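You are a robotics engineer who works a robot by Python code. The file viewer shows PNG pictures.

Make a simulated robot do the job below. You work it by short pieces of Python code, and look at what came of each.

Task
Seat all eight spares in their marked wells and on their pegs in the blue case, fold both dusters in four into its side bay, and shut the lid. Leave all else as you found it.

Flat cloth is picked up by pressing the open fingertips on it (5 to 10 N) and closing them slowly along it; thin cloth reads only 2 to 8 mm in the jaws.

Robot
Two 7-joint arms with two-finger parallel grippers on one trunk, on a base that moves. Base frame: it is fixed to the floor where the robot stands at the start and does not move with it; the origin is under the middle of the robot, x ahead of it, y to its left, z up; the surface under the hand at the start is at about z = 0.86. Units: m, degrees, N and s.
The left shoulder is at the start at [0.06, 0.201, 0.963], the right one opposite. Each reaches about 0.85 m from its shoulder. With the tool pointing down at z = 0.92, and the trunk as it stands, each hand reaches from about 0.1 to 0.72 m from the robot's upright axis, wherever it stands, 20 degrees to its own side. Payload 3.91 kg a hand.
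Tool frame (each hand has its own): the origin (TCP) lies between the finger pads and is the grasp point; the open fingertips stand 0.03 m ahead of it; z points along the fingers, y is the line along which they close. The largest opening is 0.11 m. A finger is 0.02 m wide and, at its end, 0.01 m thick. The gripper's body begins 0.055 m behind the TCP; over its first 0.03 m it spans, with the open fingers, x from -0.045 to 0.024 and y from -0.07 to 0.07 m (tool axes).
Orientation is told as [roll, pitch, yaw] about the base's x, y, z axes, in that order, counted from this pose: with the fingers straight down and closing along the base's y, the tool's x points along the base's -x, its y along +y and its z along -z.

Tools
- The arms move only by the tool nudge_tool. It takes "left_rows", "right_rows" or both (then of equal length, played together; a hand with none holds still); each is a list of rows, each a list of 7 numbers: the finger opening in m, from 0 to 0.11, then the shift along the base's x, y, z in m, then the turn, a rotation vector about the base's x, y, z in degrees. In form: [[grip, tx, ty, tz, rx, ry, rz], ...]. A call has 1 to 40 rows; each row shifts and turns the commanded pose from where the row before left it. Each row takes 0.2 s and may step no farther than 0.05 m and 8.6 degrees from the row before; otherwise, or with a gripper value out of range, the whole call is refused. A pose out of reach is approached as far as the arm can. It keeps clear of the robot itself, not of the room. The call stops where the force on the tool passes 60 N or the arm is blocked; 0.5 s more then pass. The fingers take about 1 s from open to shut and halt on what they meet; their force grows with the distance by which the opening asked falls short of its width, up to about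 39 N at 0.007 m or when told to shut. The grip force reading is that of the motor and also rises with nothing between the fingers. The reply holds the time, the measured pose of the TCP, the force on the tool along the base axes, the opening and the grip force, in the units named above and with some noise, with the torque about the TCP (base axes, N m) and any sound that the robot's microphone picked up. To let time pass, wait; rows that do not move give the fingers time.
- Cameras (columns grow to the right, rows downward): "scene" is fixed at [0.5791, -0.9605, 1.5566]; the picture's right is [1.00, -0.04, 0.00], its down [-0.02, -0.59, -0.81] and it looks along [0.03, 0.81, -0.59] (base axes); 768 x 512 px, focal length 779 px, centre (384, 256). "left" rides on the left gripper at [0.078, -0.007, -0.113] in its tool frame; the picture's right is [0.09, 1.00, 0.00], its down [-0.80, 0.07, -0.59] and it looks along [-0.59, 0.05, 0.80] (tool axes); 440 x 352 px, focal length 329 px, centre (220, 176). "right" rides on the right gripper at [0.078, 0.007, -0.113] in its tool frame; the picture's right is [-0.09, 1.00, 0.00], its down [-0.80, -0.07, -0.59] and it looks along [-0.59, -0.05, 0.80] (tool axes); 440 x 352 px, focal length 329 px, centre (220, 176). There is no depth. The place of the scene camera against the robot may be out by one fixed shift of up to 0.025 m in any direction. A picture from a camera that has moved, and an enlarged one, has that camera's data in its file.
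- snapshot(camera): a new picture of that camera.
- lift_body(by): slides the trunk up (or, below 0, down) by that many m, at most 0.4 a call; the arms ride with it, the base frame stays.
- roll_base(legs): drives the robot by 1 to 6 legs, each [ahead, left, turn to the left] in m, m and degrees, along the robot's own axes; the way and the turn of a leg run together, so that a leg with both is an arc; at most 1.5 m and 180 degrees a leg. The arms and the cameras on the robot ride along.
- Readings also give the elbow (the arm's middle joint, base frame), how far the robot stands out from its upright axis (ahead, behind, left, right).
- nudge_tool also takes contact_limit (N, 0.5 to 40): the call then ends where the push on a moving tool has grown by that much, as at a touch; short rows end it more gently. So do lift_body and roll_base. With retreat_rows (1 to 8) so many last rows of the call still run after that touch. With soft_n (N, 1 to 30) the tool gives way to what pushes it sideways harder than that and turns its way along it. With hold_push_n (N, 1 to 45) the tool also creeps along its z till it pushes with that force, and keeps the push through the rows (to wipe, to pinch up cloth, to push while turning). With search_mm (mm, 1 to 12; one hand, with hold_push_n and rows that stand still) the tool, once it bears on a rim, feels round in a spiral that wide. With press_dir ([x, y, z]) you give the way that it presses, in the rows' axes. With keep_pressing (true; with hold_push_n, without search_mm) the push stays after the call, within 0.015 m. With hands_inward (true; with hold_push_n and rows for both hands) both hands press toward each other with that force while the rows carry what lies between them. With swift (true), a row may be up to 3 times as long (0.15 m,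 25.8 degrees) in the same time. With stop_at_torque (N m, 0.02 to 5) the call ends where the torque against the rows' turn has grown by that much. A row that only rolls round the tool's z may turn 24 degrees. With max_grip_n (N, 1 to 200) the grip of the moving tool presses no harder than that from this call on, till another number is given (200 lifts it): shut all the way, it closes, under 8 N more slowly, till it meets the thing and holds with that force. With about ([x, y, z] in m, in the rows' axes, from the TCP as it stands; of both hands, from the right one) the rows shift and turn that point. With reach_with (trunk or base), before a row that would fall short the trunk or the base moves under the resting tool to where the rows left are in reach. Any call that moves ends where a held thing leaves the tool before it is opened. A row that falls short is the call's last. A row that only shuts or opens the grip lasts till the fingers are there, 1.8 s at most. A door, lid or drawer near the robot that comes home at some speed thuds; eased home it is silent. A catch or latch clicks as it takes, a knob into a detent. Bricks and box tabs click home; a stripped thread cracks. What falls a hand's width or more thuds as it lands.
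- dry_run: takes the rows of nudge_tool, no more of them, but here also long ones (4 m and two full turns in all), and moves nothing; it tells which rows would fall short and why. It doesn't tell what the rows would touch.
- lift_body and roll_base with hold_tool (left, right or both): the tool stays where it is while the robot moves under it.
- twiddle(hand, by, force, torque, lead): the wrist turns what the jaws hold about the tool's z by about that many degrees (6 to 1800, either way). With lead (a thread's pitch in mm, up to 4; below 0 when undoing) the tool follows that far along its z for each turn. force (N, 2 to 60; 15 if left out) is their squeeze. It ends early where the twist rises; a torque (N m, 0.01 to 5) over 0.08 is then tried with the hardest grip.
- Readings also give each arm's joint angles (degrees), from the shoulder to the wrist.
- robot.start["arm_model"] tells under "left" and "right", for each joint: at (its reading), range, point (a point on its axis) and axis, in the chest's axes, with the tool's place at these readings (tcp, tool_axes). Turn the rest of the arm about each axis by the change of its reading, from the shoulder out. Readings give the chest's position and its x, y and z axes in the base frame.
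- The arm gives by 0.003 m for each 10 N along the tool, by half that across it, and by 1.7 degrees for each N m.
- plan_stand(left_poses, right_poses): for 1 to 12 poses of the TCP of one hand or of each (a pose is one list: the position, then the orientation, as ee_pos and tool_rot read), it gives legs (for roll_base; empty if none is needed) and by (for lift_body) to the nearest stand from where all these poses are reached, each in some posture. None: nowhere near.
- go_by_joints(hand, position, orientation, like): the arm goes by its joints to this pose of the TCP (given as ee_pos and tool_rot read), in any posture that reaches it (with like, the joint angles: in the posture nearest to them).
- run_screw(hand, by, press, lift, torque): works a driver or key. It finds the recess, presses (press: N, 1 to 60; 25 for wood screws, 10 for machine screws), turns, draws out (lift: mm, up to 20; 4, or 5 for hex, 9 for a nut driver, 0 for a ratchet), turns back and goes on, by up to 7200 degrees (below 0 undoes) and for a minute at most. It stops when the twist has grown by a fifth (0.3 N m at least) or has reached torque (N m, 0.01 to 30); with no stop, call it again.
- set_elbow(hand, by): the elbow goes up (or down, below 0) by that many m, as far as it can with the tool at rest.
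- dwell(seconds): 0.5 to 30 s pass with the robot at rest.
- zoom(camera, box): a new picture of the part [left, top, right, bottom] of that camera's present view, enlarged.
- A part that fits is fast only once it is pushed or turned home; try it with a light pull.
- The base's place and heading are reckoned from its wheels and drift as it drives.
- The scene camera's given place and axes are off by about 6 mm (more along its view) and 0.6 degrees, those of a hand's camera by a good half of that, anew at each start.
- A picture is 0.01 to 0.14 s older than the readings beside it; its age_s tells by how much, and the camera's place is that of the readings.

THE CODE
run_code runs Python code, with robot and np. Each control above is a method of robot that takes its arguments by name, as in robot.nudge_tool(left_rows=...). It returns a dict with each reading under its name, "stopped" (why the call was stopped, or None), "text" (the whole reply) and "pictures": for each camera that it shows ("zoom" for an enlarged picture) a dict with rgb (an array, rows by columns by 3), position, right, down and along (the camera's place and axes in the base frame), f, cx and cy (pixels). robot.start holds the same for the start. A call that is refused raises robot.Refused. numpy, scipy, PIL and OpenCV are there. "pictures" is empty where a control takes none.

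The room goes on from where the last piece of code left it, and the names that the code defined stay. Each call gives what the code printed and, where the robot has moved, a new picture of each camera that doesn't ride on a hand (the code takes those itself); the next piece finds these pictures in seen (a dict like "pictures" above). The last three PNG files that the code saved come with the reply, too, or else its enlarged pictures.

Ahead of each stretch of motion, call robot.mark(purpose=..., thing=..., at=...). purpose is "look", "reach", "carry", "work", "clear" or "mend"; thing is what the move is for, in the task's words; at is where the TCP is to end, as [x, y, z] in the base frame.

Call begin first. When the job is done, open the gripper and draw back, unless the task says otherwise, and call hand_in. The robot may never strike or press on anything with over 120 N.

Request:
begin()

```text
The code runs in /workdir/runs/start0.
time_s: 0.0
left_ee_pos: [0.4457, -0.0086, 1.1563]
left_tool_rot: [0.1, 0.0, -0.1]
left_force: [0.0, 0.0, 0.0]
left_moment: [0.0, 0.0, 0.0]
left_width: 0.11
left_finger_force: 0.0
left_joint angles: [-40.5, 35.8, 0.9, 48.7, -16.4, 108.3, 37.9]
left_elbow: [0.21, 0.174, 1.264]
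right_ee_pos: [0.34, -0.433, 1.1972]
right_tool_rot: [0.1, 0.0, 0.0]
right_force: [0.0, 0.0, 0.0]
right_moment: [0.0, 0.0, 0.0]
right_width: 0.11
right_finger_force: 0.2
right_joint angles: [-15.0, 2.9, -30.9, 57.6, -19.3, 113.0, -24.4]
right_elbow: [0.077, -0.313, 1.281]
trunk travel left (down, up): [-0.407, 0.183]
robot x, y, heading: [0.0036, 0.0024, -0.1]
stands out: [0.5, 0.29, 0.3, 0.5]
chest position: [0.0014, -0.0009, 0.9624]
chest axes: [[1.0, 0.0, -0.0015], [0.0, 1.0, 0.001], [0.0015, -0.001, 1.0]]
at 0 s; pictures: scene
```

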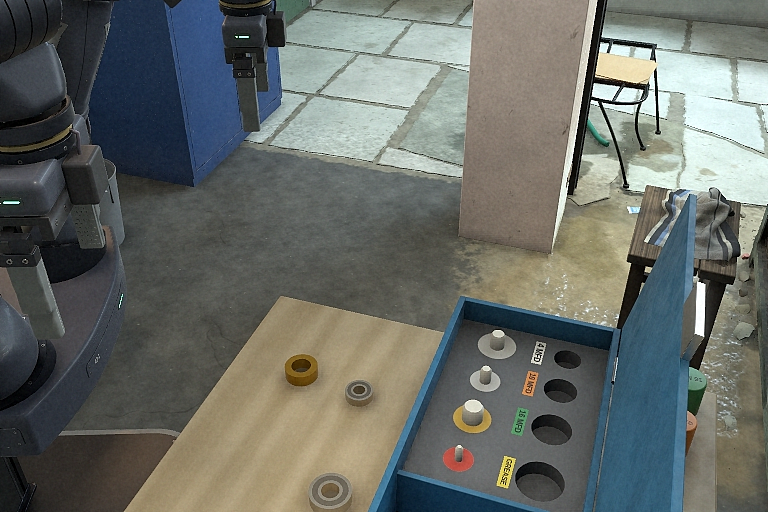

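```python
from PIL import Image
print(robot.start.keys())
print(robot.start['arm_model'])
def snap(c, name=None):
    r=robot.snapshot(camera=c)
    p=r['pictures'][c]
    if name: Image.fromarray(p['rgb']).save(name)
    return p
pl=snap('left','l.png'); pr=snap('right','r.png')
for p in (pl,pr): print({k:v for k,v in p.items() if k!='rgb'})
ps=robot.start['pictures']['scene']; print({k:v for k,v in ps.items() if k!='rgb'})
r=robot.zoom(camera='scene',box=[368,245,768,512]); Image.fromarray(r['pictures']['zoom']['rgb']).save('z.png'); print(r['text'])
```

```text
dict_keys(['stopped', 'text', 'time_s', 'left_ee_pos', 'left_tool_rot', 'left_force', 'left_moment', 'left_width', 'left_finger_force', 'left_joint angles', 'left_elbow', 'right_ee_pos', 'right_tool_rot', 'right_force', 'right_moment', 'right_width', 'right_finger_force', 'right_joint angles', 'right_elbow', 'trunk travel left (down, up)', 'robot x, y, heading', 'stands out', 'chest position', 'chest axes', 'pictures', 'arm_model'])
{'left': {'at': [-40.55, 35.85, 0.94, 48.7, -16.4, 108.33, 37.89], 'range': [[-129.0, 129.0], [-84.0, 118.0], [-147.0, 147.0], [2.0, 152.0], [-164.0, 164.0], [-115.0, 115.0], [-172.0, 172.0]], 'point': [[0.0588, 0.147, -0.151], [0.0586, 0.2023, 0.0001], [0.1036, 0.1944, 0.0906], [0.2085, 0.1757, 0.3019], [0.2832, 0.1174, 0.3334], [0.4419, -0.0064, 0.4005], [0.442, -0.0064, 0.3305]], 'axis': [[-0.0014, 0.3438, 0.9391], [0.6505, 0.7135, -0.2603], [-0.4437, 0.0788, -0.8927], [0.6606, 0.7019, -0.2663], [-0.7478, 0.5838, -0.3161], [0.6149, 0.7886, 0.0016], [-0.0023, -0.0003, 1.0]], 'slides': [False, False, False, False, False, False, False], 'tcp': [0.4423, -0.0064, 0.1955], 'tool_axes': [[-1.0, 0.0011, -0.0023], [0.0011, 1.0, 0.0003], [0.0023, 0.0003, -1.0]]}, 'right': {'at': [-15.01,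 2.95, -30.89, 57.55, -19.32, 113.01, -24.45], 'range': [[-129.0, 129.0], [-84.0, 118.0], [-147.0, 147.0], [2.0, 152.0], [-164.0, 164.0], [-115.0, 115.0], [-172.0, 172.0]], 'point': [[0.0588, -0.1454, -0.1507], [0.0586, -0.2005, 0.0005], [0.0635, -0.2338, 0.0961], [0.0749, -0.3117, 0.3193], [0.1584, -0.3497, 0.3585], [0.336, -0.4306, 0.4419], [0.3361, -0.4306, 0.3719]], 'axis': [[0.0014, 0.342, -0.9397], [-0.2595, 0.9076, 0.3299], [0.0483, -0.329, 0.9431], [0.2726, 0.9127, 0.3045], [0.8368, -0.3811, 0.3932], [0.4143, 0.9101, 0.0003], [0.0023, -0.0007, -1.0]], 'slides': [False, False, False, False, False, False, False], 'tcp': [0.3364, -0.4307, 0.2369], 'tool_axes': [[-1.0, 0.0005, -0.0023], [0.0005, 1.0, -0.0007], [0.0023, -0.0007, -1.0]]}}
{'position': array([ 0.3683, -0.0165,  1.2693]), 'right': array([-0.0869,  0.9962,  0.0016]), 'down': array([0.8017, 0.069 , 0.5938]), 'along': array([ 0.5914,  0.0528, -0.8046]), 'f': 329.3, 'cx': 220.0, 'cy': 176.0, 'age_s': 0.05}
{'position': array([ 0.2613, -0.4261,  1.3098]), 'right': array([8.870e-02, 9.961e-01, 8.000e-04]), 'down': array([ 0.8015, -0.0718,  0.5937]), 'along': array([ 0.5914, -0.052 , -0.8048]), 'f': 329.3, 'cx': 220.0, 'cy': 176.0, 'age_s': 0.031}
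{'position': array([ 0.5791, -0.9605,  1.5566]), 'right': array([ 0.9992, -0.0401,  0.    ]), 'down': array([-0.0238, -0.5915, -0.806 ]), 'along': array([ 0.0323,  0.8053, -0.592 ]), 'f': 778.7, 'cx': 384.0, 'cy': 256.0, 'age_s': 0.077}
1.92 times; it has an f, cx and cy of its own
at 0 s; pictures: l.png, r.png, z.png
```

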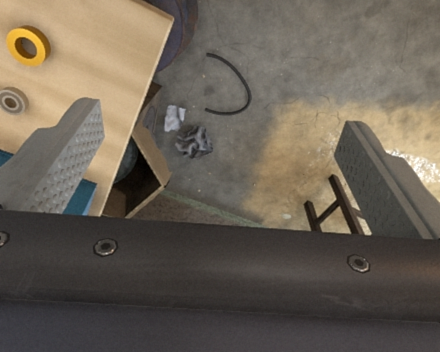

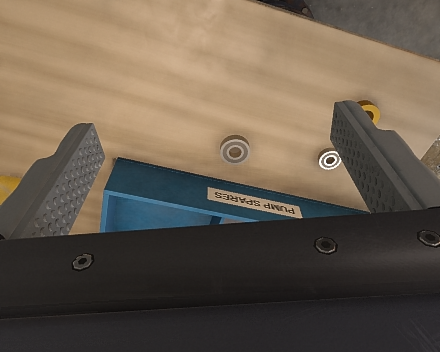

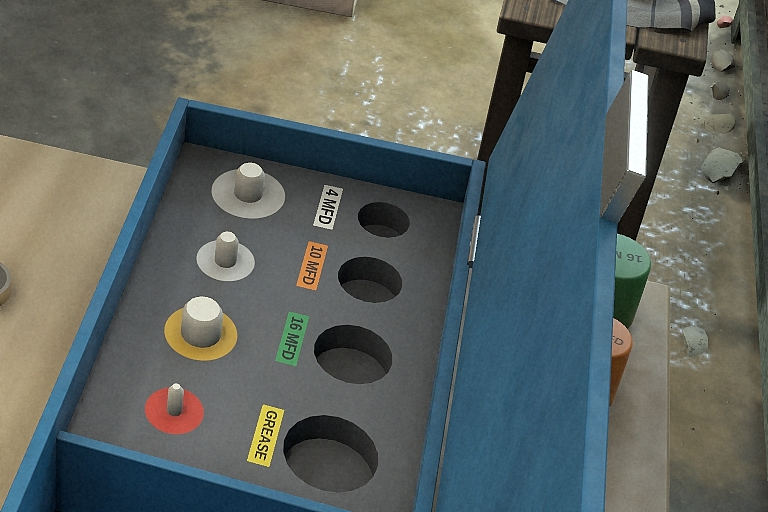

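```python
import cv2
from scipy.spatial.transform import Rotation as Rot
np.set_printoptions(precision=4,suppress=True)
def ray(p,u,v):
    d=np.array(p['along'])+np.array(p['right'])*(u-p['cx'])/p['f']+np.array(p['down'])*(v-p['cy'])/p['f']
    return np.array(p['position']),d/np.linalg.norm(d)
def hit(p,u,v,z):
    o,d=ray(p,u,v); return o+d*(z-o[2])/d[2]
def proj(p,X):
    X=np.array(X,float)-np.array(p['position']); w=X@np.array(p['along'])
    return np.stack([p['cx']+p['f']*(X@np.array(p['right']))/w,p['cy']+p['f']*(X@np.array(p['down']))/w],-1)
def tri(obs):
    A=np.zeros((3,3));b=np.zeros(3)
    for p,u,v in obs:
        o,d=ray(p,u,v);M=np.eye(3)-np.outer(d,d);A+=M;b+=M@o
    X=np.linalg.solve(A,b)
    return X,[np.round(proj(p,X)-[u,v],1) for p,u,v in obs]
def zoom(c,box,name=None):
    r=robot.zoom(camera=c,box=box); p=r['pictures']['zoom']
    if name: Image.fromarray(p['rgb']).save(name)
    return p
print('yellow',tri([(ps,301,364),(pl,27,46)]))
print('small',tri([(ps,358,388),(pl,11,101),(pr,329,160)]))
print('big',tri([(ps,330,489),(pr,235,152)]))
print('table corner',tri([(ps,281,296),(pl,174,16)]))
for n,(u,v) in dict(c1=(461,296),c2=(620,329),tc=(281,296),tc2=(716,393)).items():
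    print(n,[hit(ps,u,v,z) for z in (0.86,0.92)])
print(hit(pr,116,157,0.92),hit(pr,116,157,0.86))
a=zoom('right',[0,0,300,240],'a.png'); b=zoom('left',[0,0,280,224],'b.png'); c=zoom('scene',[560,150,768,480],'c.png')
print(a['rgb'].shape,c['rgb'].shape)
```

```text
yellow (array([ 0.4999, -0.2377,  0.8565]), [array([-1.7,  0.6]), array([0.8, 1.9])])
small (array([ 0.5742, -0.2771,  0.8561]), [array([-0. , -2.5]), array([1. , 1.6]), array([-2.3, -1.7])])
big (array([ 0.5442, -0.4287,  0.8584]), [array([ 1.9, -2.3]), array([-1.3, -1.5])])
table corner (array([ 0.4589, -0.064 ,  0.8273]), [array([-2.7,  0.9]), array([0.7, 3.6])])
c1 [array([ 0.7219, -0.1126,  0.86  ]), array([ 0.7096, -0.1857,  0.92  ])]
c2 [array([ 0.9265, -0.1907,  0.86  ]), array([ 0.8966, -0.257 ,  0.92  ])]
tc [array([ 0.4679, -0.1024,  0.86  ]), array([ 0.4775, -0.1763,  0.92  ])]
tc2 [array([ 1.0102, -0.311 ,  0.86  ]), array([ 0.9731, -0.367 ,  0.92  ])]
[ 0.5015 -0.5944  0.92  ] [ 0.5384 -0.6203  0.86  ]
(352, 440, 3) (512, 768, 3)
at 0 s; pictures: a.png, b.png, c.png
```

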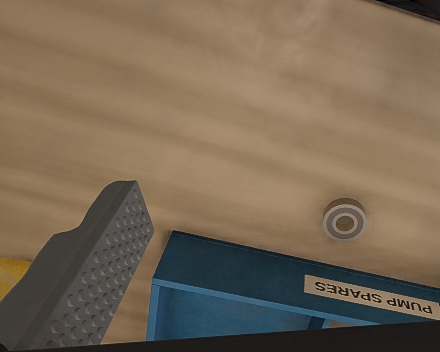

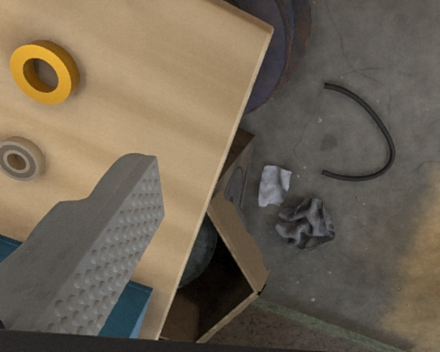

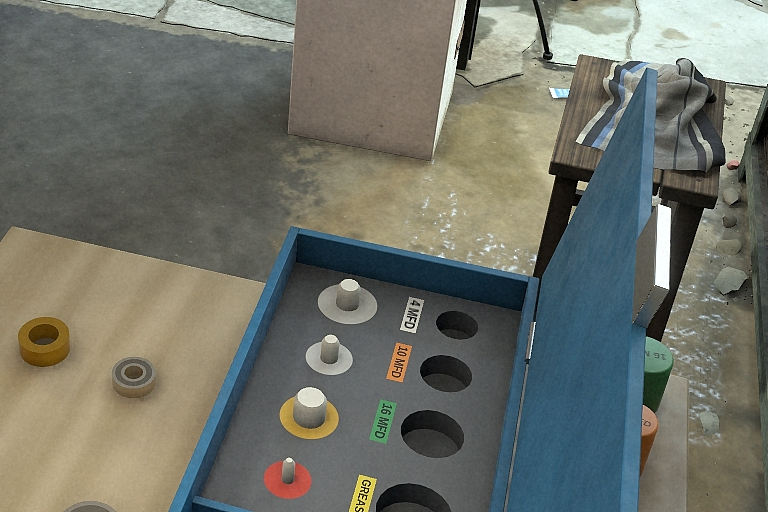

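```python
R0=np.diag([-1.,1,-1])
S=dict(robot.start)
def upd(r):
    for k,v in r.items():
        if k not in('pictures',): S[k]=v
    return r
def RR(roll=0,pitch=0,yaw=0): return Rot.from_euler('xyz',[roll,pitch,yaw],degrees=True).as_matrix()@R0
def eul(R): return Rot.from_matrix(R@R0.T).as_euler('xyz',degrees=True)
def pose(h): return np.array(S[h+'_ee_pos'],float),RR(*S[h+'_tool_rot'])
G={'left':0.11,'right':0.11}
def seg_n(p0,Ra,p1,Rb,step,rstep):
    d=np.linalg.norm(p1-p0); a=np.degrees(np.linalg.norm(Rot.from_matrix(Rb@Ra.T).as_rotvec()))
    return max(1,int(np.ceil(max(d/step,a/rstep)-1e-6)))
def mkrows(h,wps,step=0.04,rstep=8.0,start=None):
    # wps: list of (pos,R or None,grip or None[,step or -n])
    p0,Ra=start if start else pose(h); g=G[h]; rows=[]
    for w in wps:
        p1=np.array(w[0],float) if w[0] is not None else p0; Rb=w[1] if len(w)>1 and w[1] is not None else Ra
        if len(w)>2 and w[2] is not None: g=w[2]
        st=w[3] if len(w)>3 else step
        n=seg_n(p0,Ra,p1,Rb,st if st>0 else 0.049,rstep)
        if st<0: n=max(n,int(-st))
        rv=np.degrees(Rot.from_matrix(Rb@Ra.T).as_rotvec())/n; dp=(p1-p0)/n
        rows+=[[float(g),*map(float,dp),*map(float,rv)] for _ in range(n)]
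        p0,Ra=p1,Rb
    return rows
def brief(r,hs=('left','right')):
    print('t',r.get('time_s'),'stopped:',r['stopped'])
    for h in hs:
        print(' ',h,r[h+'_ee_pos'],r[h+'_tool_rot'],'F',r[h+'_force'],'M',r[h+'_moment'],'w',r[h+'_width'],'gf',r[h+'_finger_force'],'q',r[h+'_joint angles'])
    ex=[l for l in r['text'].split('\n') if not any(l.startswith(k) for k in ('time_s','left_','right_','trunk travel','robot x','stands out','chest'))]
    if ex: print('  >',' | '.join(ex))
def pad(a,b):
    n=max(len(a),len(b))
    return a+[[a[-1][0],0,0,0,0,0,0]]*(n-len(a)), b+[[b[-1][0],0,0,0,0,0,0]]*(n-len(b))
def play(L=None,R=None,quiet=False,**kw):
    if L and R: L,R=pad(L,R)
    a={}
    if L: a['left_rows']=L
    if R: a['right_rows']=R
    r=upd(robot.nudge_tool(**a,**kw))
    if L: G['left']=L[-1][0]
    if R: G['right']=R[-1][0]
    if not quiet: brief(r,[h for h,x in(('left',L),('right',R)) if x])
    return r
def go(h,wps,step=0.04,rstep=8.0,**kw):
    rows=mkrows(h,wps,step,rstep)
    return play(L=rows,**kw) if h=='left' else play(R=rows,**kw)
def dry(h,wps,step=0.04):
    rows=mkrows(h,wps,step); r=robot.dry_run(**{h+'_rows':rows}); print(len(rows),r['text']); return r
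for z in (0.84,):
    a=hit(ps,281,296,z);b=hit(ps,124,512,z);print(a,b,np.degrees(np.arctan2(*(b-a)[1::-1])))
    print(hit(pr,262,0,z),hit(pr,440,60,z),hit(ps,716,393,z),hit(ps,716,510,z),hit(ps,444,332,z))
dry('right',[([0.30,-0.43,1.40],RR(0,-12,-55))])
dry('left',[([0.55,-0.05,1.38],RR(0,-10,-35))])
```

```text
[ 0.4647 -0.0778  0.84  ] [ 0.3206 -0.4385  0.84  ] -111.78123486616356
[ 0.3343 -0.3786  0.84  ] [ 0.432 -0.13   0.84 ] [ 1.0226 -0.2924  0.84  ] [ 0.9568 -0.4615  0.84  ] [ 0.6934 -0.165   0.84  ]
8 right hand would fall short: row 2, 3, 4, 5, 6, 7, 8 (row 2: joint 6 at its end (1 is at the shoulder); short by 0.011 m and 2.0 degrees; the last pose is in reach with the trunk moved by 0.15 m; with reach_with the robot looks for a place from which the rows are in reach)
7 left hand would fall short: row 2, 3, 4, 5, 6, 7 (row 2: joint 6 at its end (1 is at the shoulder); short by 0.034 m and 5.0 degrees; no clear posture reaches the last pose from here; it does with the base 0.2 m ahead and 0.0 to the left and the trunk moved by 0.15; with reach_with the robot looks for a place from which the rows are in reach)
at 0 s; pictures: scene
```

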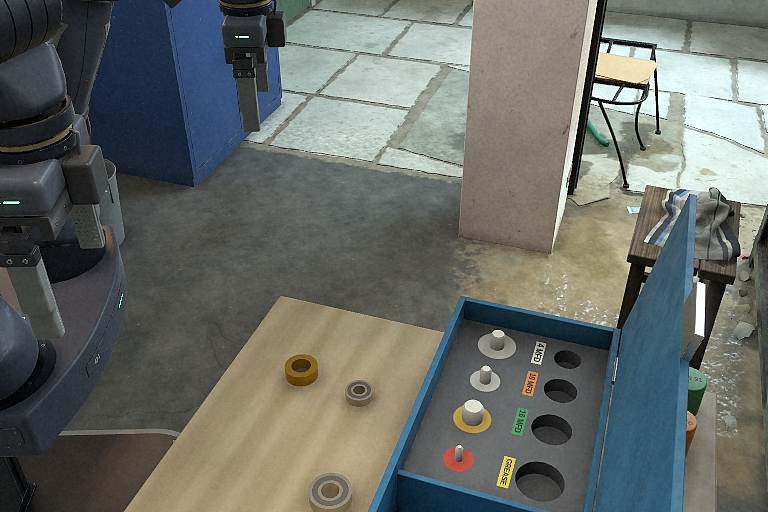

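```python
robot.mark(purpose='look',thing='table with spares and dusters',at=[0.34,-0.433,1.36])
r=upd(robot.lift_body(by=0.16)); brief(r); print(r['chest position'],r['trunk travel left (down, up)'])
pl1=snap('left','l.png'); pr1=snap('right','r.png')
dry('right',[([0.28,-0.52,1.36],RR(0,-3,-58))])
```

```text
t 2.5 stopped: None
  left [0.4464, -0.0089, 1.316] [0.2, 0.1, -0.1] F [0.0, -0.2, 0.2] M [0.03, 0.0, 0.0] w 0.11 gf 0.0 q [-40.4, 36.0, 1.3, 48.6, -16.6, 108.5, 38.0]
  right [0.3403, -0.4337, 1.3571] [0.1, 0.1, 0.0] F [0.0, 0.1, -0.1] M [-0.01, -0.01, 0.0] w 0.11 gf 0.1 q [-13.1, 2.9, -28.9, 57.5, -19.4, 113.1, -24.5]
[0.0018, -0.0011, 1.1224] [-0.567, 0.023]
8 every row is in reach
at 2 s; pictures: scene, l.png, r.png
```

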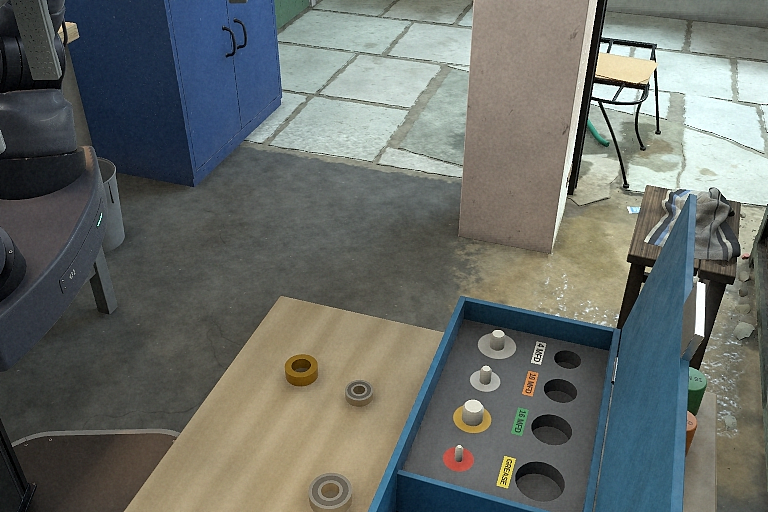

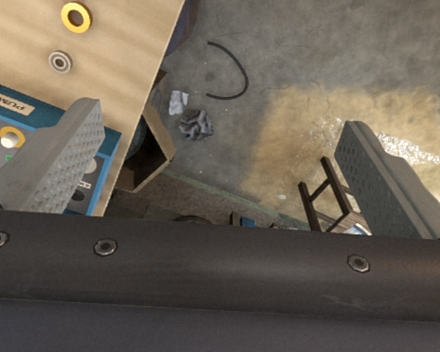

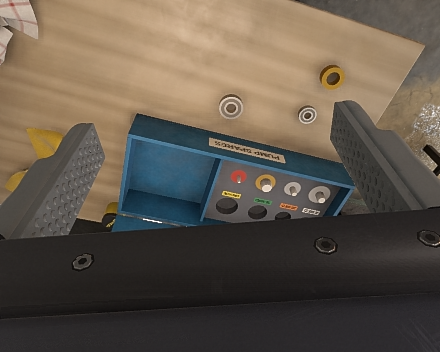

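```python
zr1=zoom('right',[100,80,370,296],'a.png')
robot.mark(purpose='look',thing='dusters and remaining spares',at=[0.28,-0.52,1.36])
go('right',[([0.28,-0.52,1.36],RR(0,-3,-58))])
pr2=snap('right'); Image.fromarray(pr2['rgb']).resize((1100,880),Image.LANCZOS).save('r.png')
```

```text
t 5.2 stopped: None
  right [0.2791, -0.5182, 1.3615] [0.0, -3.1, -58.0] F [0.0, 0.0, 0.0] M [0.01, 0.0, 0.0] w 0.11 gf 0.0 q [-4.3, -0.2, -36.6, 53.9, -19.5, 111.0, 15.9]
  > right joints allow a turn about the tool's z of: [150.0, -180.0]
at 5 s; pictures: scene, a.png, r.png
```

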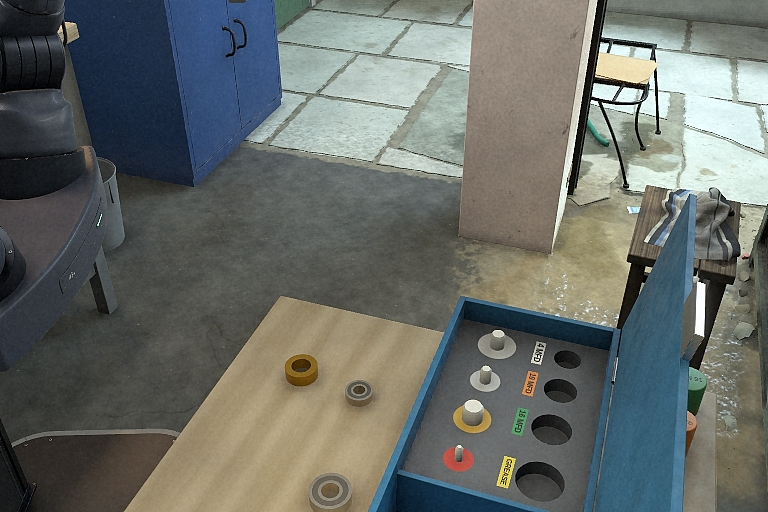

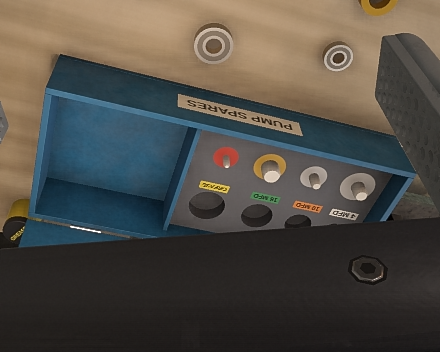

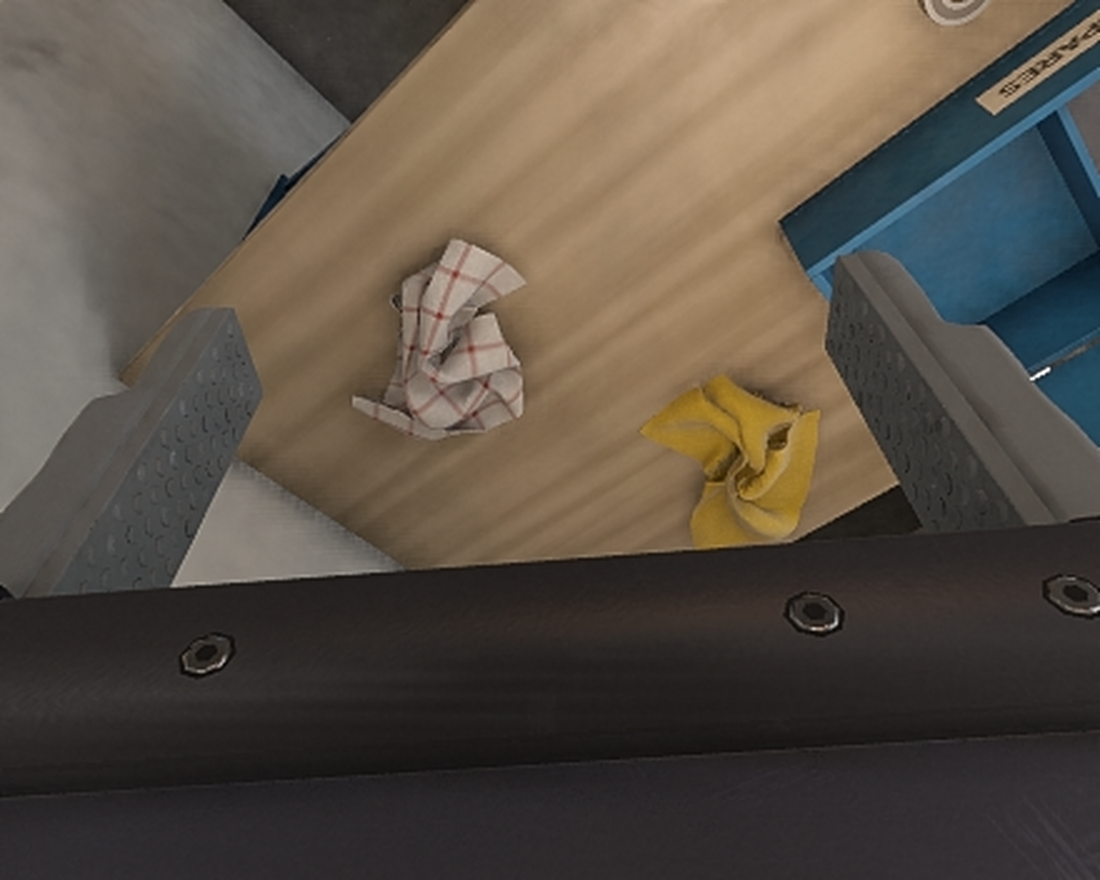

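```python
TH=np.radians(-21.7)
U=np.array([np.cos(TH),np.sin(TH),0]);V=np.array([-np.sin(TH),np.cos(TH),0])
def T(u,v,z): return U*u+V*v+np.array([0,0,z])
def uv(X): X=np.array(X,float); return np.stack([X@U,X@V,X[...,2]],-1)
def ortho(p,z,ur,vr,res=0.001,grid=0.05,name=None):
    # image: up = +u, left = +v
    us=np.arange(ur[1],ur[0],-res);vs=np.arange(vr[1],vr[0],-res)
    VV,UU=np.meshgrid(vs,us)
    X=UU[...,None]*U+VV[...,None]*V+np.array([0,0,z])
    q=proj(p,X).astype(np.float32)-0.5
    w=(X-np.array(p['position']))@np.array(p['along']); q[w<0.01]=-10
    im=cv2.remap(np.ascontiguousarray(p['rgb']),q[...,0],q[...,1],cv2.INTER_CUBIC)
    if grid:
        ov=im.copy()
        for u in np.arange(np.ceil(ur[0]/grid)*grid,ur[1],grid):
            y=int(round((ur[1]-u)/res)); cv2.line(ov,(0,y),(im.shape[1],y),(0,255,255),1)
        for v in np.arange(np.ceil(vr[0]/grid)*grid,vr[1],grid):
            x=int(round((vr[1]-v)/res)); cv2.line(ov,(x,0),(x,im.shape[0]),(0,255,255),1)
        im=cv2.addWeighted(im,0.75,ov,0.25,0)
        for u in np.arange(np.ceil(ur[0]/grid)*grid,ur[1],grid):
            y=int(round((ur[1]-u)/res)); cv2.putText(im,'%.2f'%u,(2,y-2),0,0.4,(255,255,255),1)
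        for v in np.arange(np.ceil(vr[0]/grid)*grid,vr[1],grid):
            x=int(round((vr[1]-v)/res)); cv2.putText(im,'%.2f'%v,(x+2,12),0,0.4,(255,255,255),1)
    if name: Image.fromarray(im).save(name)
    return im
ZT=0.842
ortho(pr2,ZT,(0.35,1.15),(-1.2,0.2),0.0012,0.1,'a.png');ortho(pr1,ZT,(0.35,1.15),(-1.2,0.2),0.0012,0.1,'b.png');ortho(ps,ZT,(0.35,1.15),(-1.2,0.2),0.0012,0.1,'c.png')
print(tri([(pr,116,157),(pr1,136,113),(pr2,312,88.5)]))
print(tri([(pr,235,152),(pr1,231,108)]))
```

```text
(array([ 0.5148, -0.6029,  0.9004]), [array([0.3, 0.7]), array([ 1.9, -2.1]), array([-0.3,  2.7])])
(array([ 0.5349, -0.4278,  0.8778]), [array([-0.6,  0. ]), array([ 0.5, -0. ])])
at 5 s; pictures: a.png, b.png, c.png
```

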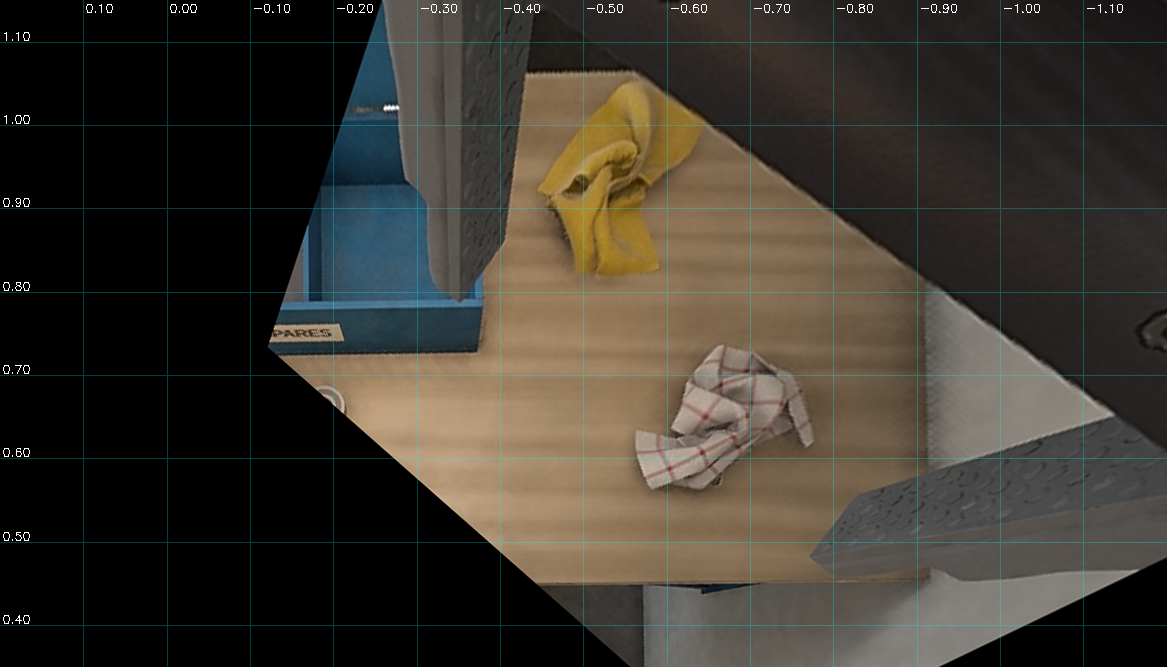

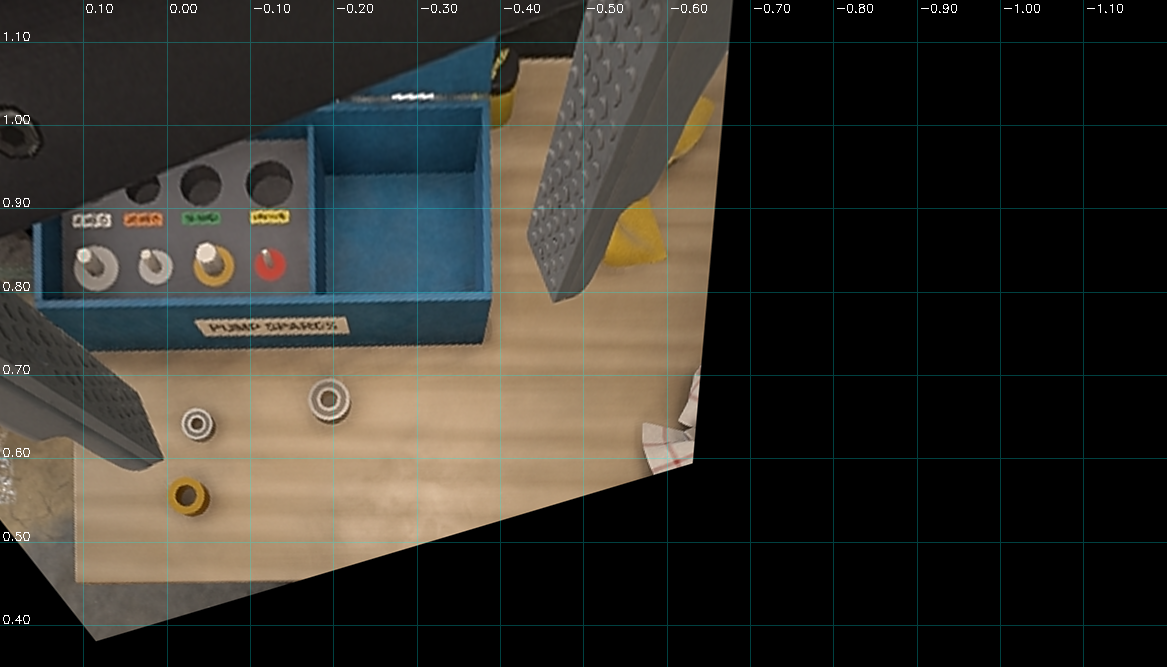

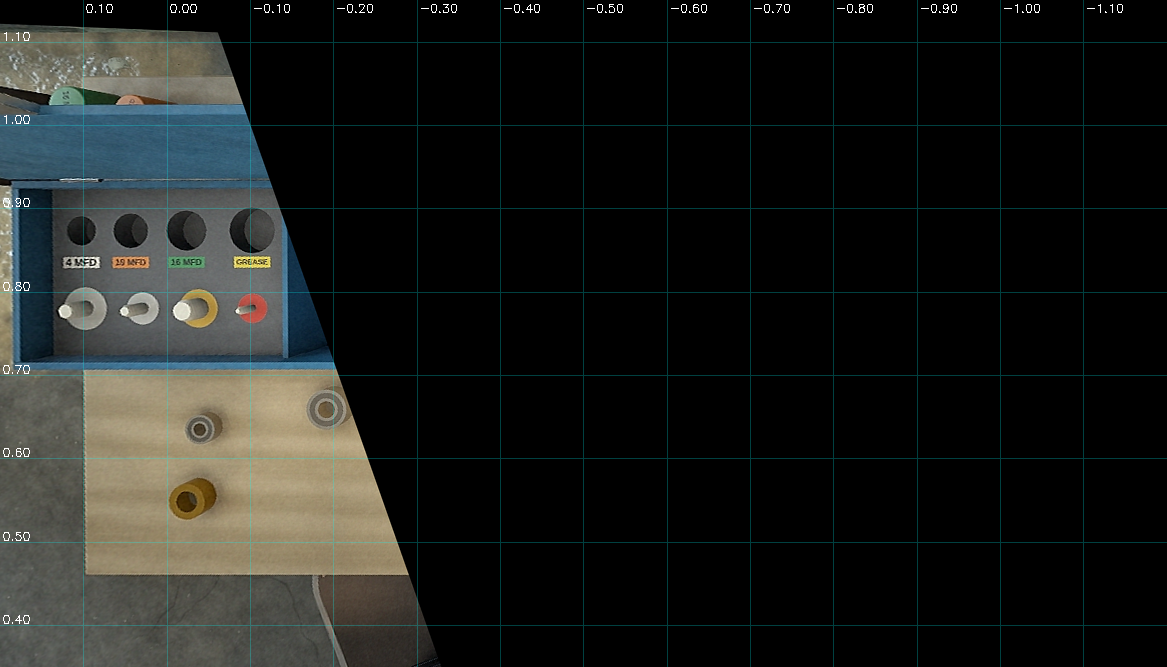

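```python
ZT=0.86
ortho(pl1,0,(0.2,2.0),(-0.6,1.4),0.002,0.2,'a.png')
ortho(ps,0,(0.0,2.4),(-0.4,2.0),0.0025,0.2,'b.png')
zoom('left',[100,0,300,160],'c.png')
for z in (0.2,0.25,0.3,0.35): print('base corner',hit(ps,178,435,z),hit(ps,60,432,z))
for z in (0.93,0.94,0.95):
    print(z,'case',uv(hit(ps,461,296,z)),uv(hit(ps,620,329,z)),'pr1',uv(hit(pr1,129,135,z)),uv(hit(pr1,356,187,z)))
for z in (0.91,0.93,0.95): print('green',uv(hit(ps,692,379,z)),'orange',uv(hit(ps,681,421,z)))
for z in (1.1,1.13,1.15,1.17): print('lid',uv(hit(ps,690,194,z)),uv(hit(ps,696,196,z)),uv(hit(ps,683,510,z)),uv(hit(ps,705,285,z)),uv(hit(ps,700,348,z)))
```

```text
base corner [0.1646 0.2262 0.2   ] [-0.1022  0.2456  0.2   ]
base corner [0.1799 0.1825 0.25  ] [-0.0771  0.2012  0.25  ]
base corner [0.1951 0.1387 0.3   ] [-0.052   0.1567  0.3   ]
base corner [0.2104 0.095  0.35  ] [-0.0269  0.1123  0.35  ]
0.93 case [0.7306 0.0778 0.93  ] [0.9275 0.0806 0.93  ] pr1 [ 0.739 -0.375  0.93 ] [0.7279 0.095  0.93  ]
0.94 case [0.7332 0.0658 0.94  ] [0.927  0.0685 0.94  ] pr1 [ 0.7328 -0.3736  0.94  ] [0.7219 0.0877 0.94  ]
0.95 case [0.7358 0.0537 0.95  ] [0.9264 0.0564 0.95  ] pr1 [ 0.7265 -0.3722  0.95  ] [0.7158 0.0804 0.95  ]
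green [1.0158 0.0438 0.91  ] orange [ 1.0065 -0.0268  0.91  ]
green [1.012  0.0215 0.93  ] orange [ 1.003 -0.047  0.93 ]
green [ 1.0082 -0.0008  0.95  ] orange [ 0.9995 -0.0671  0.95  ]
lid [0.9687 0.1307 1.1   ] [0.9751 0.1285 1.1   ] [ 0.9779 -0.3015  1.1   ] [ 0.9875 -0.035   1.1   ] [ 0.9851 -0.1275  1.1   ]
lid [0.9637 0.0775 1.13  ] [0.9697 0.0755 1.13  ] [ 0.9723 -0.3262  1.13  ] [ 0.9813 -0.0773  1.13  ] [ 0.979  -0.1637  1.13  ]
lid [0.9604 0.0421 1.15  ] [0.9661 0.0401 1.15  ] [ 0.9686 -0.3427  1.15  ] [ 0.9771 -0.1055  1.15  ] [ 0.975  -0.1878  1.15  ]
lid [0.9571 0.0066 1.17  ] [0.9625 0.0048 1.17  ] [ 0.9649 -0.3592  1.17  ] [ 0.973  -0.1337  1.17  ] [ 0.971 -0.212  1.17 ]
at 5 s; pictures: a.png, b.png, c.png
```

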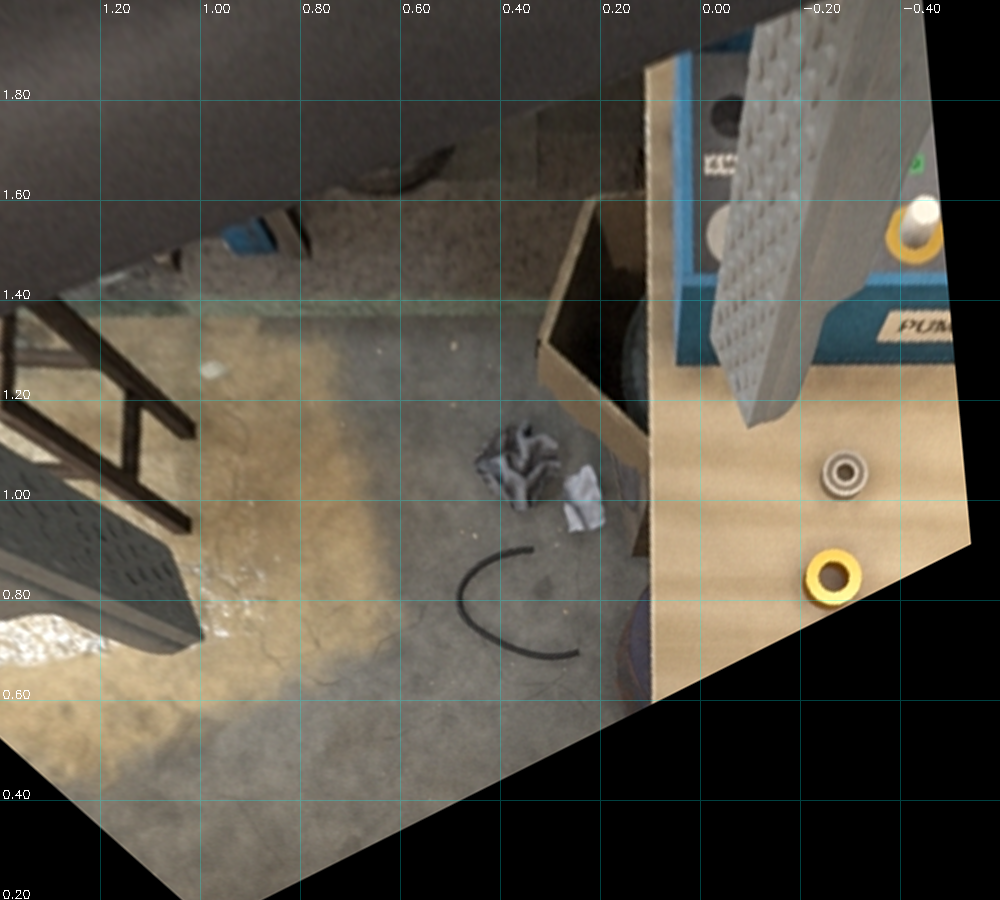

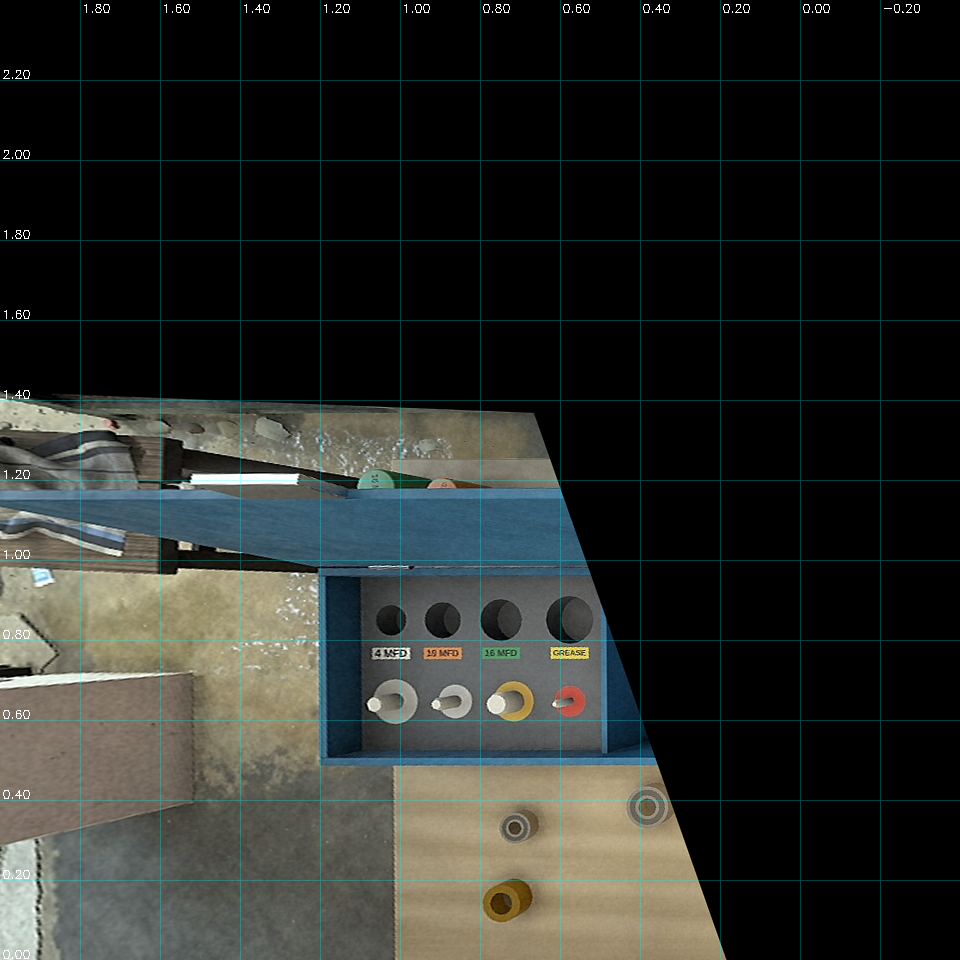

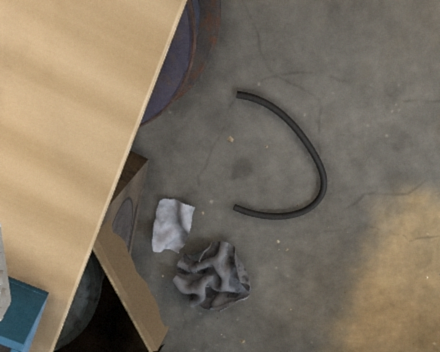

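```python
zc=zoom('right',[125,85,235,185]); Image.fromarray(zc['rgb']).resize((880,704),Image.LANCZOS).save('a.png')
zy=zoom('right',[245,135,365,231]); Image.fromarray(zy['rgb']).resize((880,704),Image.LANCZOS).save('b.png')
zoom('scene',[600,340,768,512],'c.png');
```

```text
at 5 s; pictures: a.png, b.png, c.png
```

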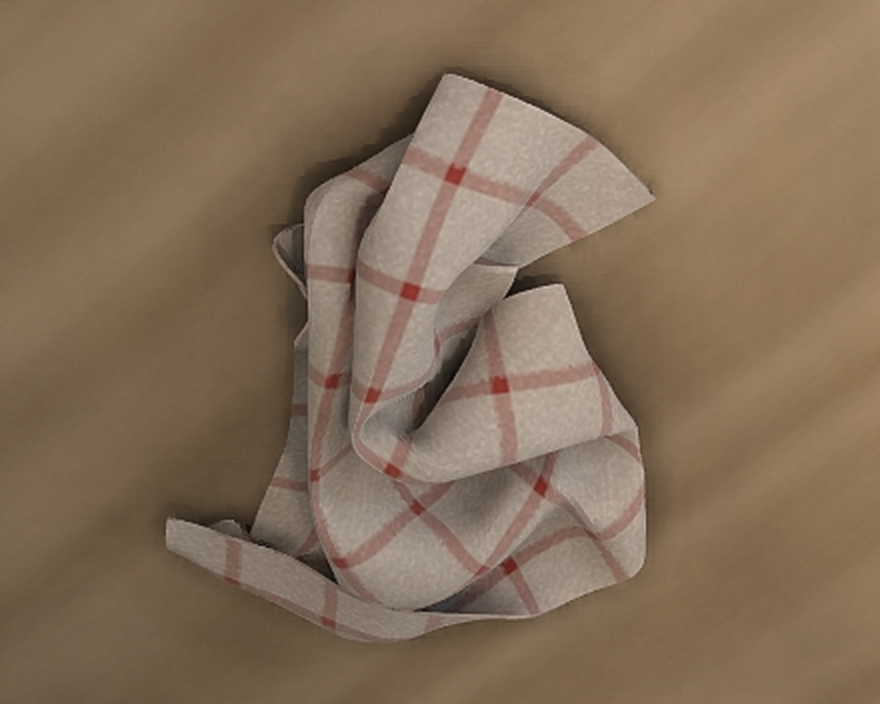

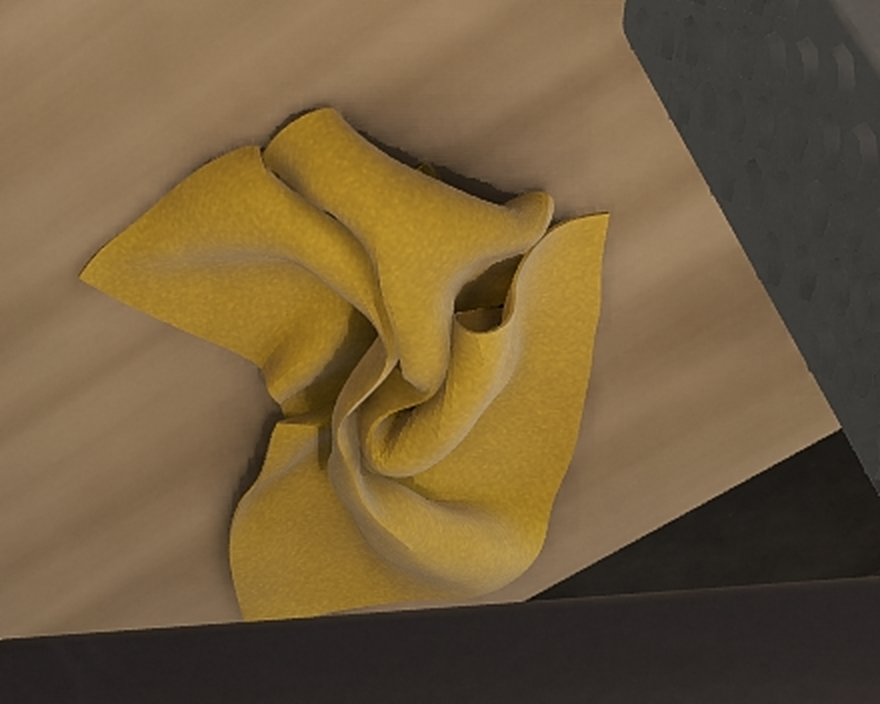

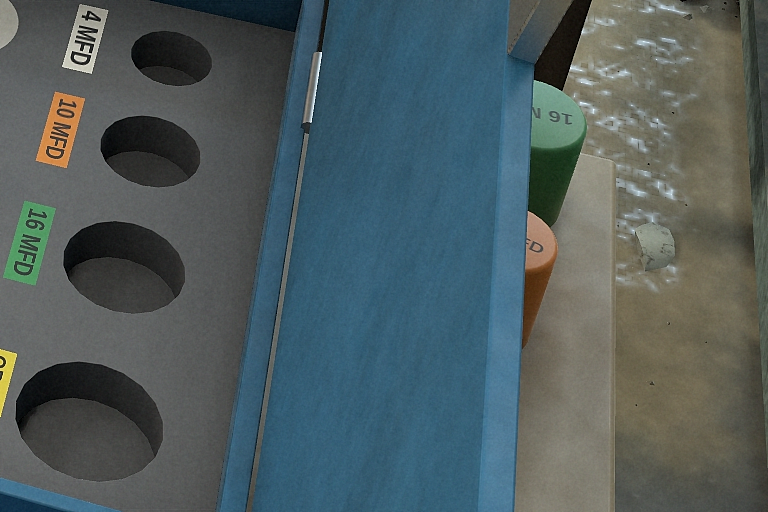

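```python
ps2=snap('scene')
psv=dict(ps); psv['position']=np.array(ps['position'])+[0,0,0.16]
print('LED',tri([(psv,121,301),(ps2,101,221)]))
print('logo',tri([(psv,97,360),(ps2,73,277)]))
a=np.hstack([cv2.resize(ps['rgb'][120:512,0:200],None,fx=2.5,fy=2.5,interpolation=cv2.INTER_CUBIC),cv2.resize(ps2['rgb'][120:512,0:200],None,fx=2.5,fy=2.5,interpolation=cv2.INTER_CUBIC)])
Image.fromarray(a).save('a.png')
Image.fromarray(zr1['rgb'][180:260,0:260]).resize((1300,400),Image.LANCZOS).save('b.png')
AM=robot.start['arm_model']
def fk(h,q,full=False):
    m=AM[h];R=np.eye(3);t=np.zeros(3);P=[];A=[]
    for i in range(7):
        a=np.array(m['axis'][i]);p=np.array(m['point'][i])
        P.append(R@p+t);A.append(R@a)
        Ri=Rot.from_rotvec(a/np.linalg.norm(a)*np.radians(q[i]-m['at'][i])).as_matrix()
        t=t+R@(p-Ri@p);R=R@Ri
    tcp=R@np.array(m['tcp'])+t; Rt=R@np.array(m['tool_axes']).T
    return (tcp,Rt,np.array(P),np.array(A)) if full else (tcp,Rt)
t,Rt=fk('right',S['right_joint angles']); print(t+S['chest position'],eul(Rt),S['right_ee_pos'],S['right_tool_rot'])
def ik(h,p,R,q0,it=60):
    q=np.array(q0,float);rg=np.array(AM[h]['range'])
    for k in range(it):
        t,Rt,P,A=fk(h,q,True)
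        e=np.r_[p-t,0.3*Rot.from_matrix(R@Rt.T).as_rotvec()]
        if np.linalg.norm(e)<2e-4: break
        J=np.vstack([np.cross(A,t-P).T,0.3*A.T])
        w=np.ones(7)
        for _ in range(2):
            Jw=J*w; dq=np.degrees(w*(Jw.T@np.linalg.solve(Jw@Jw.T+2e-4*np.eye(6),e)))
            bad=((q>=rg[:,1]-2.01)&(dq>0))|((q<=rg[:,0]+2.01)&(dq<0))
            if not bad.any(): break
            w[bad]=0
        dq*=min(1,15/max(1e-9,np.abs(dq).max()))
        q=np.clip(q+dq,rg[:,0]+2,rg[:,1]-2)
    return q,np.linalg.norm(e)
print(S['stands out'],S['robot x, y, heading'],S['chest axes'])
```

```text
LED (array([0.1815, 0.0588, 0.8873]), [array([ 0.3, -0. ]), array([-0.4,  0.1])])
logo (array([ 0.1765, -0.0793,  0.8849]), [array([ 0.4, -0.1]), array([-0.4,  0.2])])
[ 0.2771 -0.5167  1.3634] [  0.1192  -3.2368 -58.0292] [0.2791, -0.5182, 1.3615] [0.0, -3.1, -58.0]
[0.5, 0.29, 0.3, 0.57] [0.0036, 0.0024, -0.1] [[1.0, 0.0, -0.0013], [0.0, 1.0, 0.0011], [0.0013, -0.0011, 1.0]]
at 5 s; pictures: a.png, b.png
```

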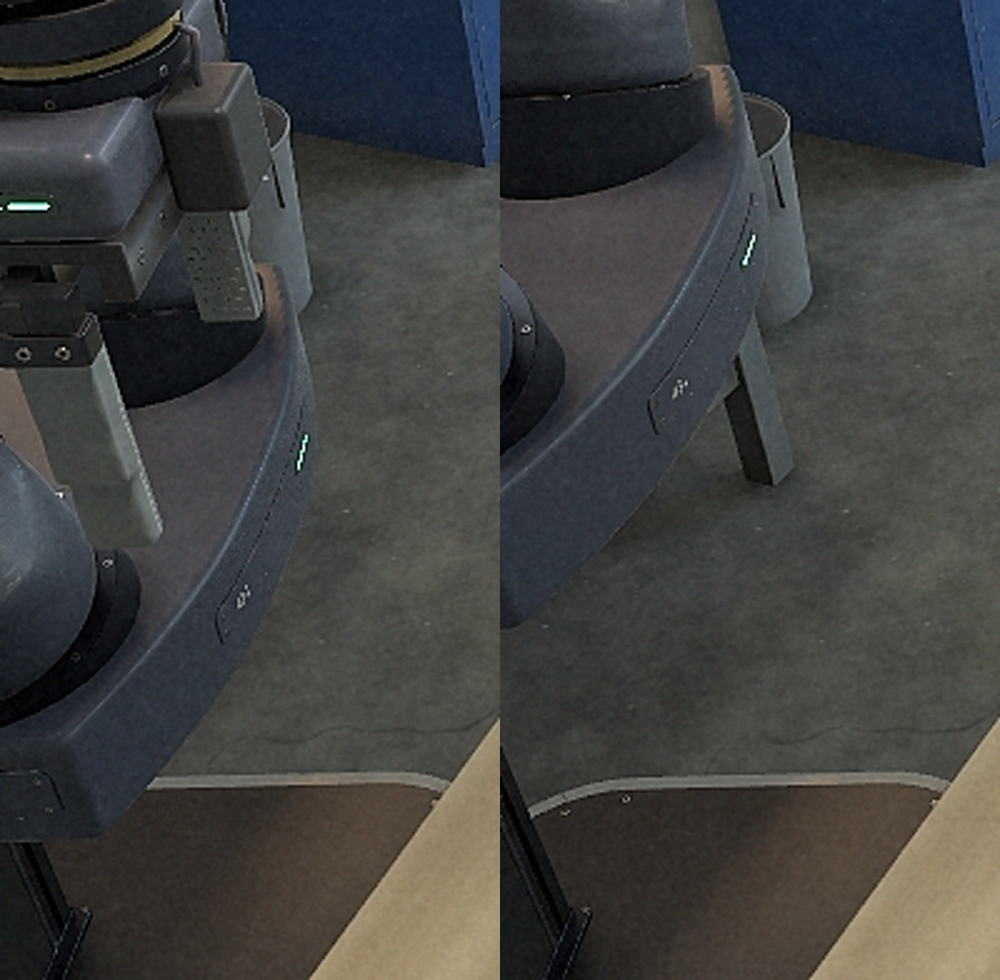

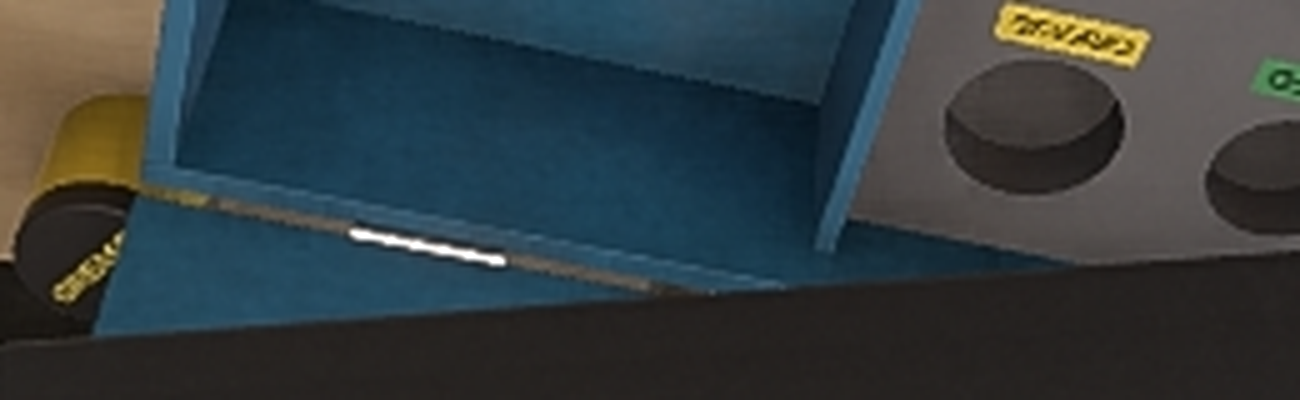

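```python
ims=[ortho(p,0.0,(0.25,0.8),(-1.0,0.8),0.0018,0.1) for p in (pr,pr1,pr2)]
im=np.vstack(ims); im=(255*(im/255.)**0.6).astype(np.uint8); Image.fromarray(im).save('a.png')
im=np.vstack([cv2.resize(pr['rgb'][0:90,220:440],None,fx=4,fy=4,interpolation=cv2.INTER_CUBIC),cv2.resize(pr1['rgb'][0:90,220:440],None,fx=4,fy=4,interpolation=cv2.INTER_CUBIC)])
Image.fromarray((255*(im/255.)**0.6).astype(np.uint8)).save('b.png')
def PP(p,R): return [*map(float,p),*map(float,eul(R))]
for h,pts in (('left',[(1.0,0.02),(1.0,-0.05)]),('right',[(1.0,-0.2)]),('right',[(1.0,-0.38)]),('left',[(1.0,-0.2)]),('left',[(0.865,0.03),(0.865,-0.14)])):
    r=robot.plan_stand(**{h+'_poses':[PP(T(u,v,0.93),RR(0,0,-21.7)) for u,v in pts]}); print(h,pts,r['text'])
```

```text
left [(1.0, 0.02), (1.0, -0.05)] legs: [[0.9, 0.15, 0.0], [0.0, 0.0, -90.0]]
by: 0.0
right [(1.0, -0.2)] legs: [[0.9, 0.15, 0.0]]
by: 0.0
right [(1.0, -0.38)] legs: None
by: None
left [(1.0, -0.2)] legs: None
by: None
left [(0.865, 0.03), (0.865, -0.14)] legs: [[0.075, -0.225, 0.0], [0.0, 0.0, -90.0]]
by: 0.0
at 5 s; pictures: scene, a.png, b.png
```

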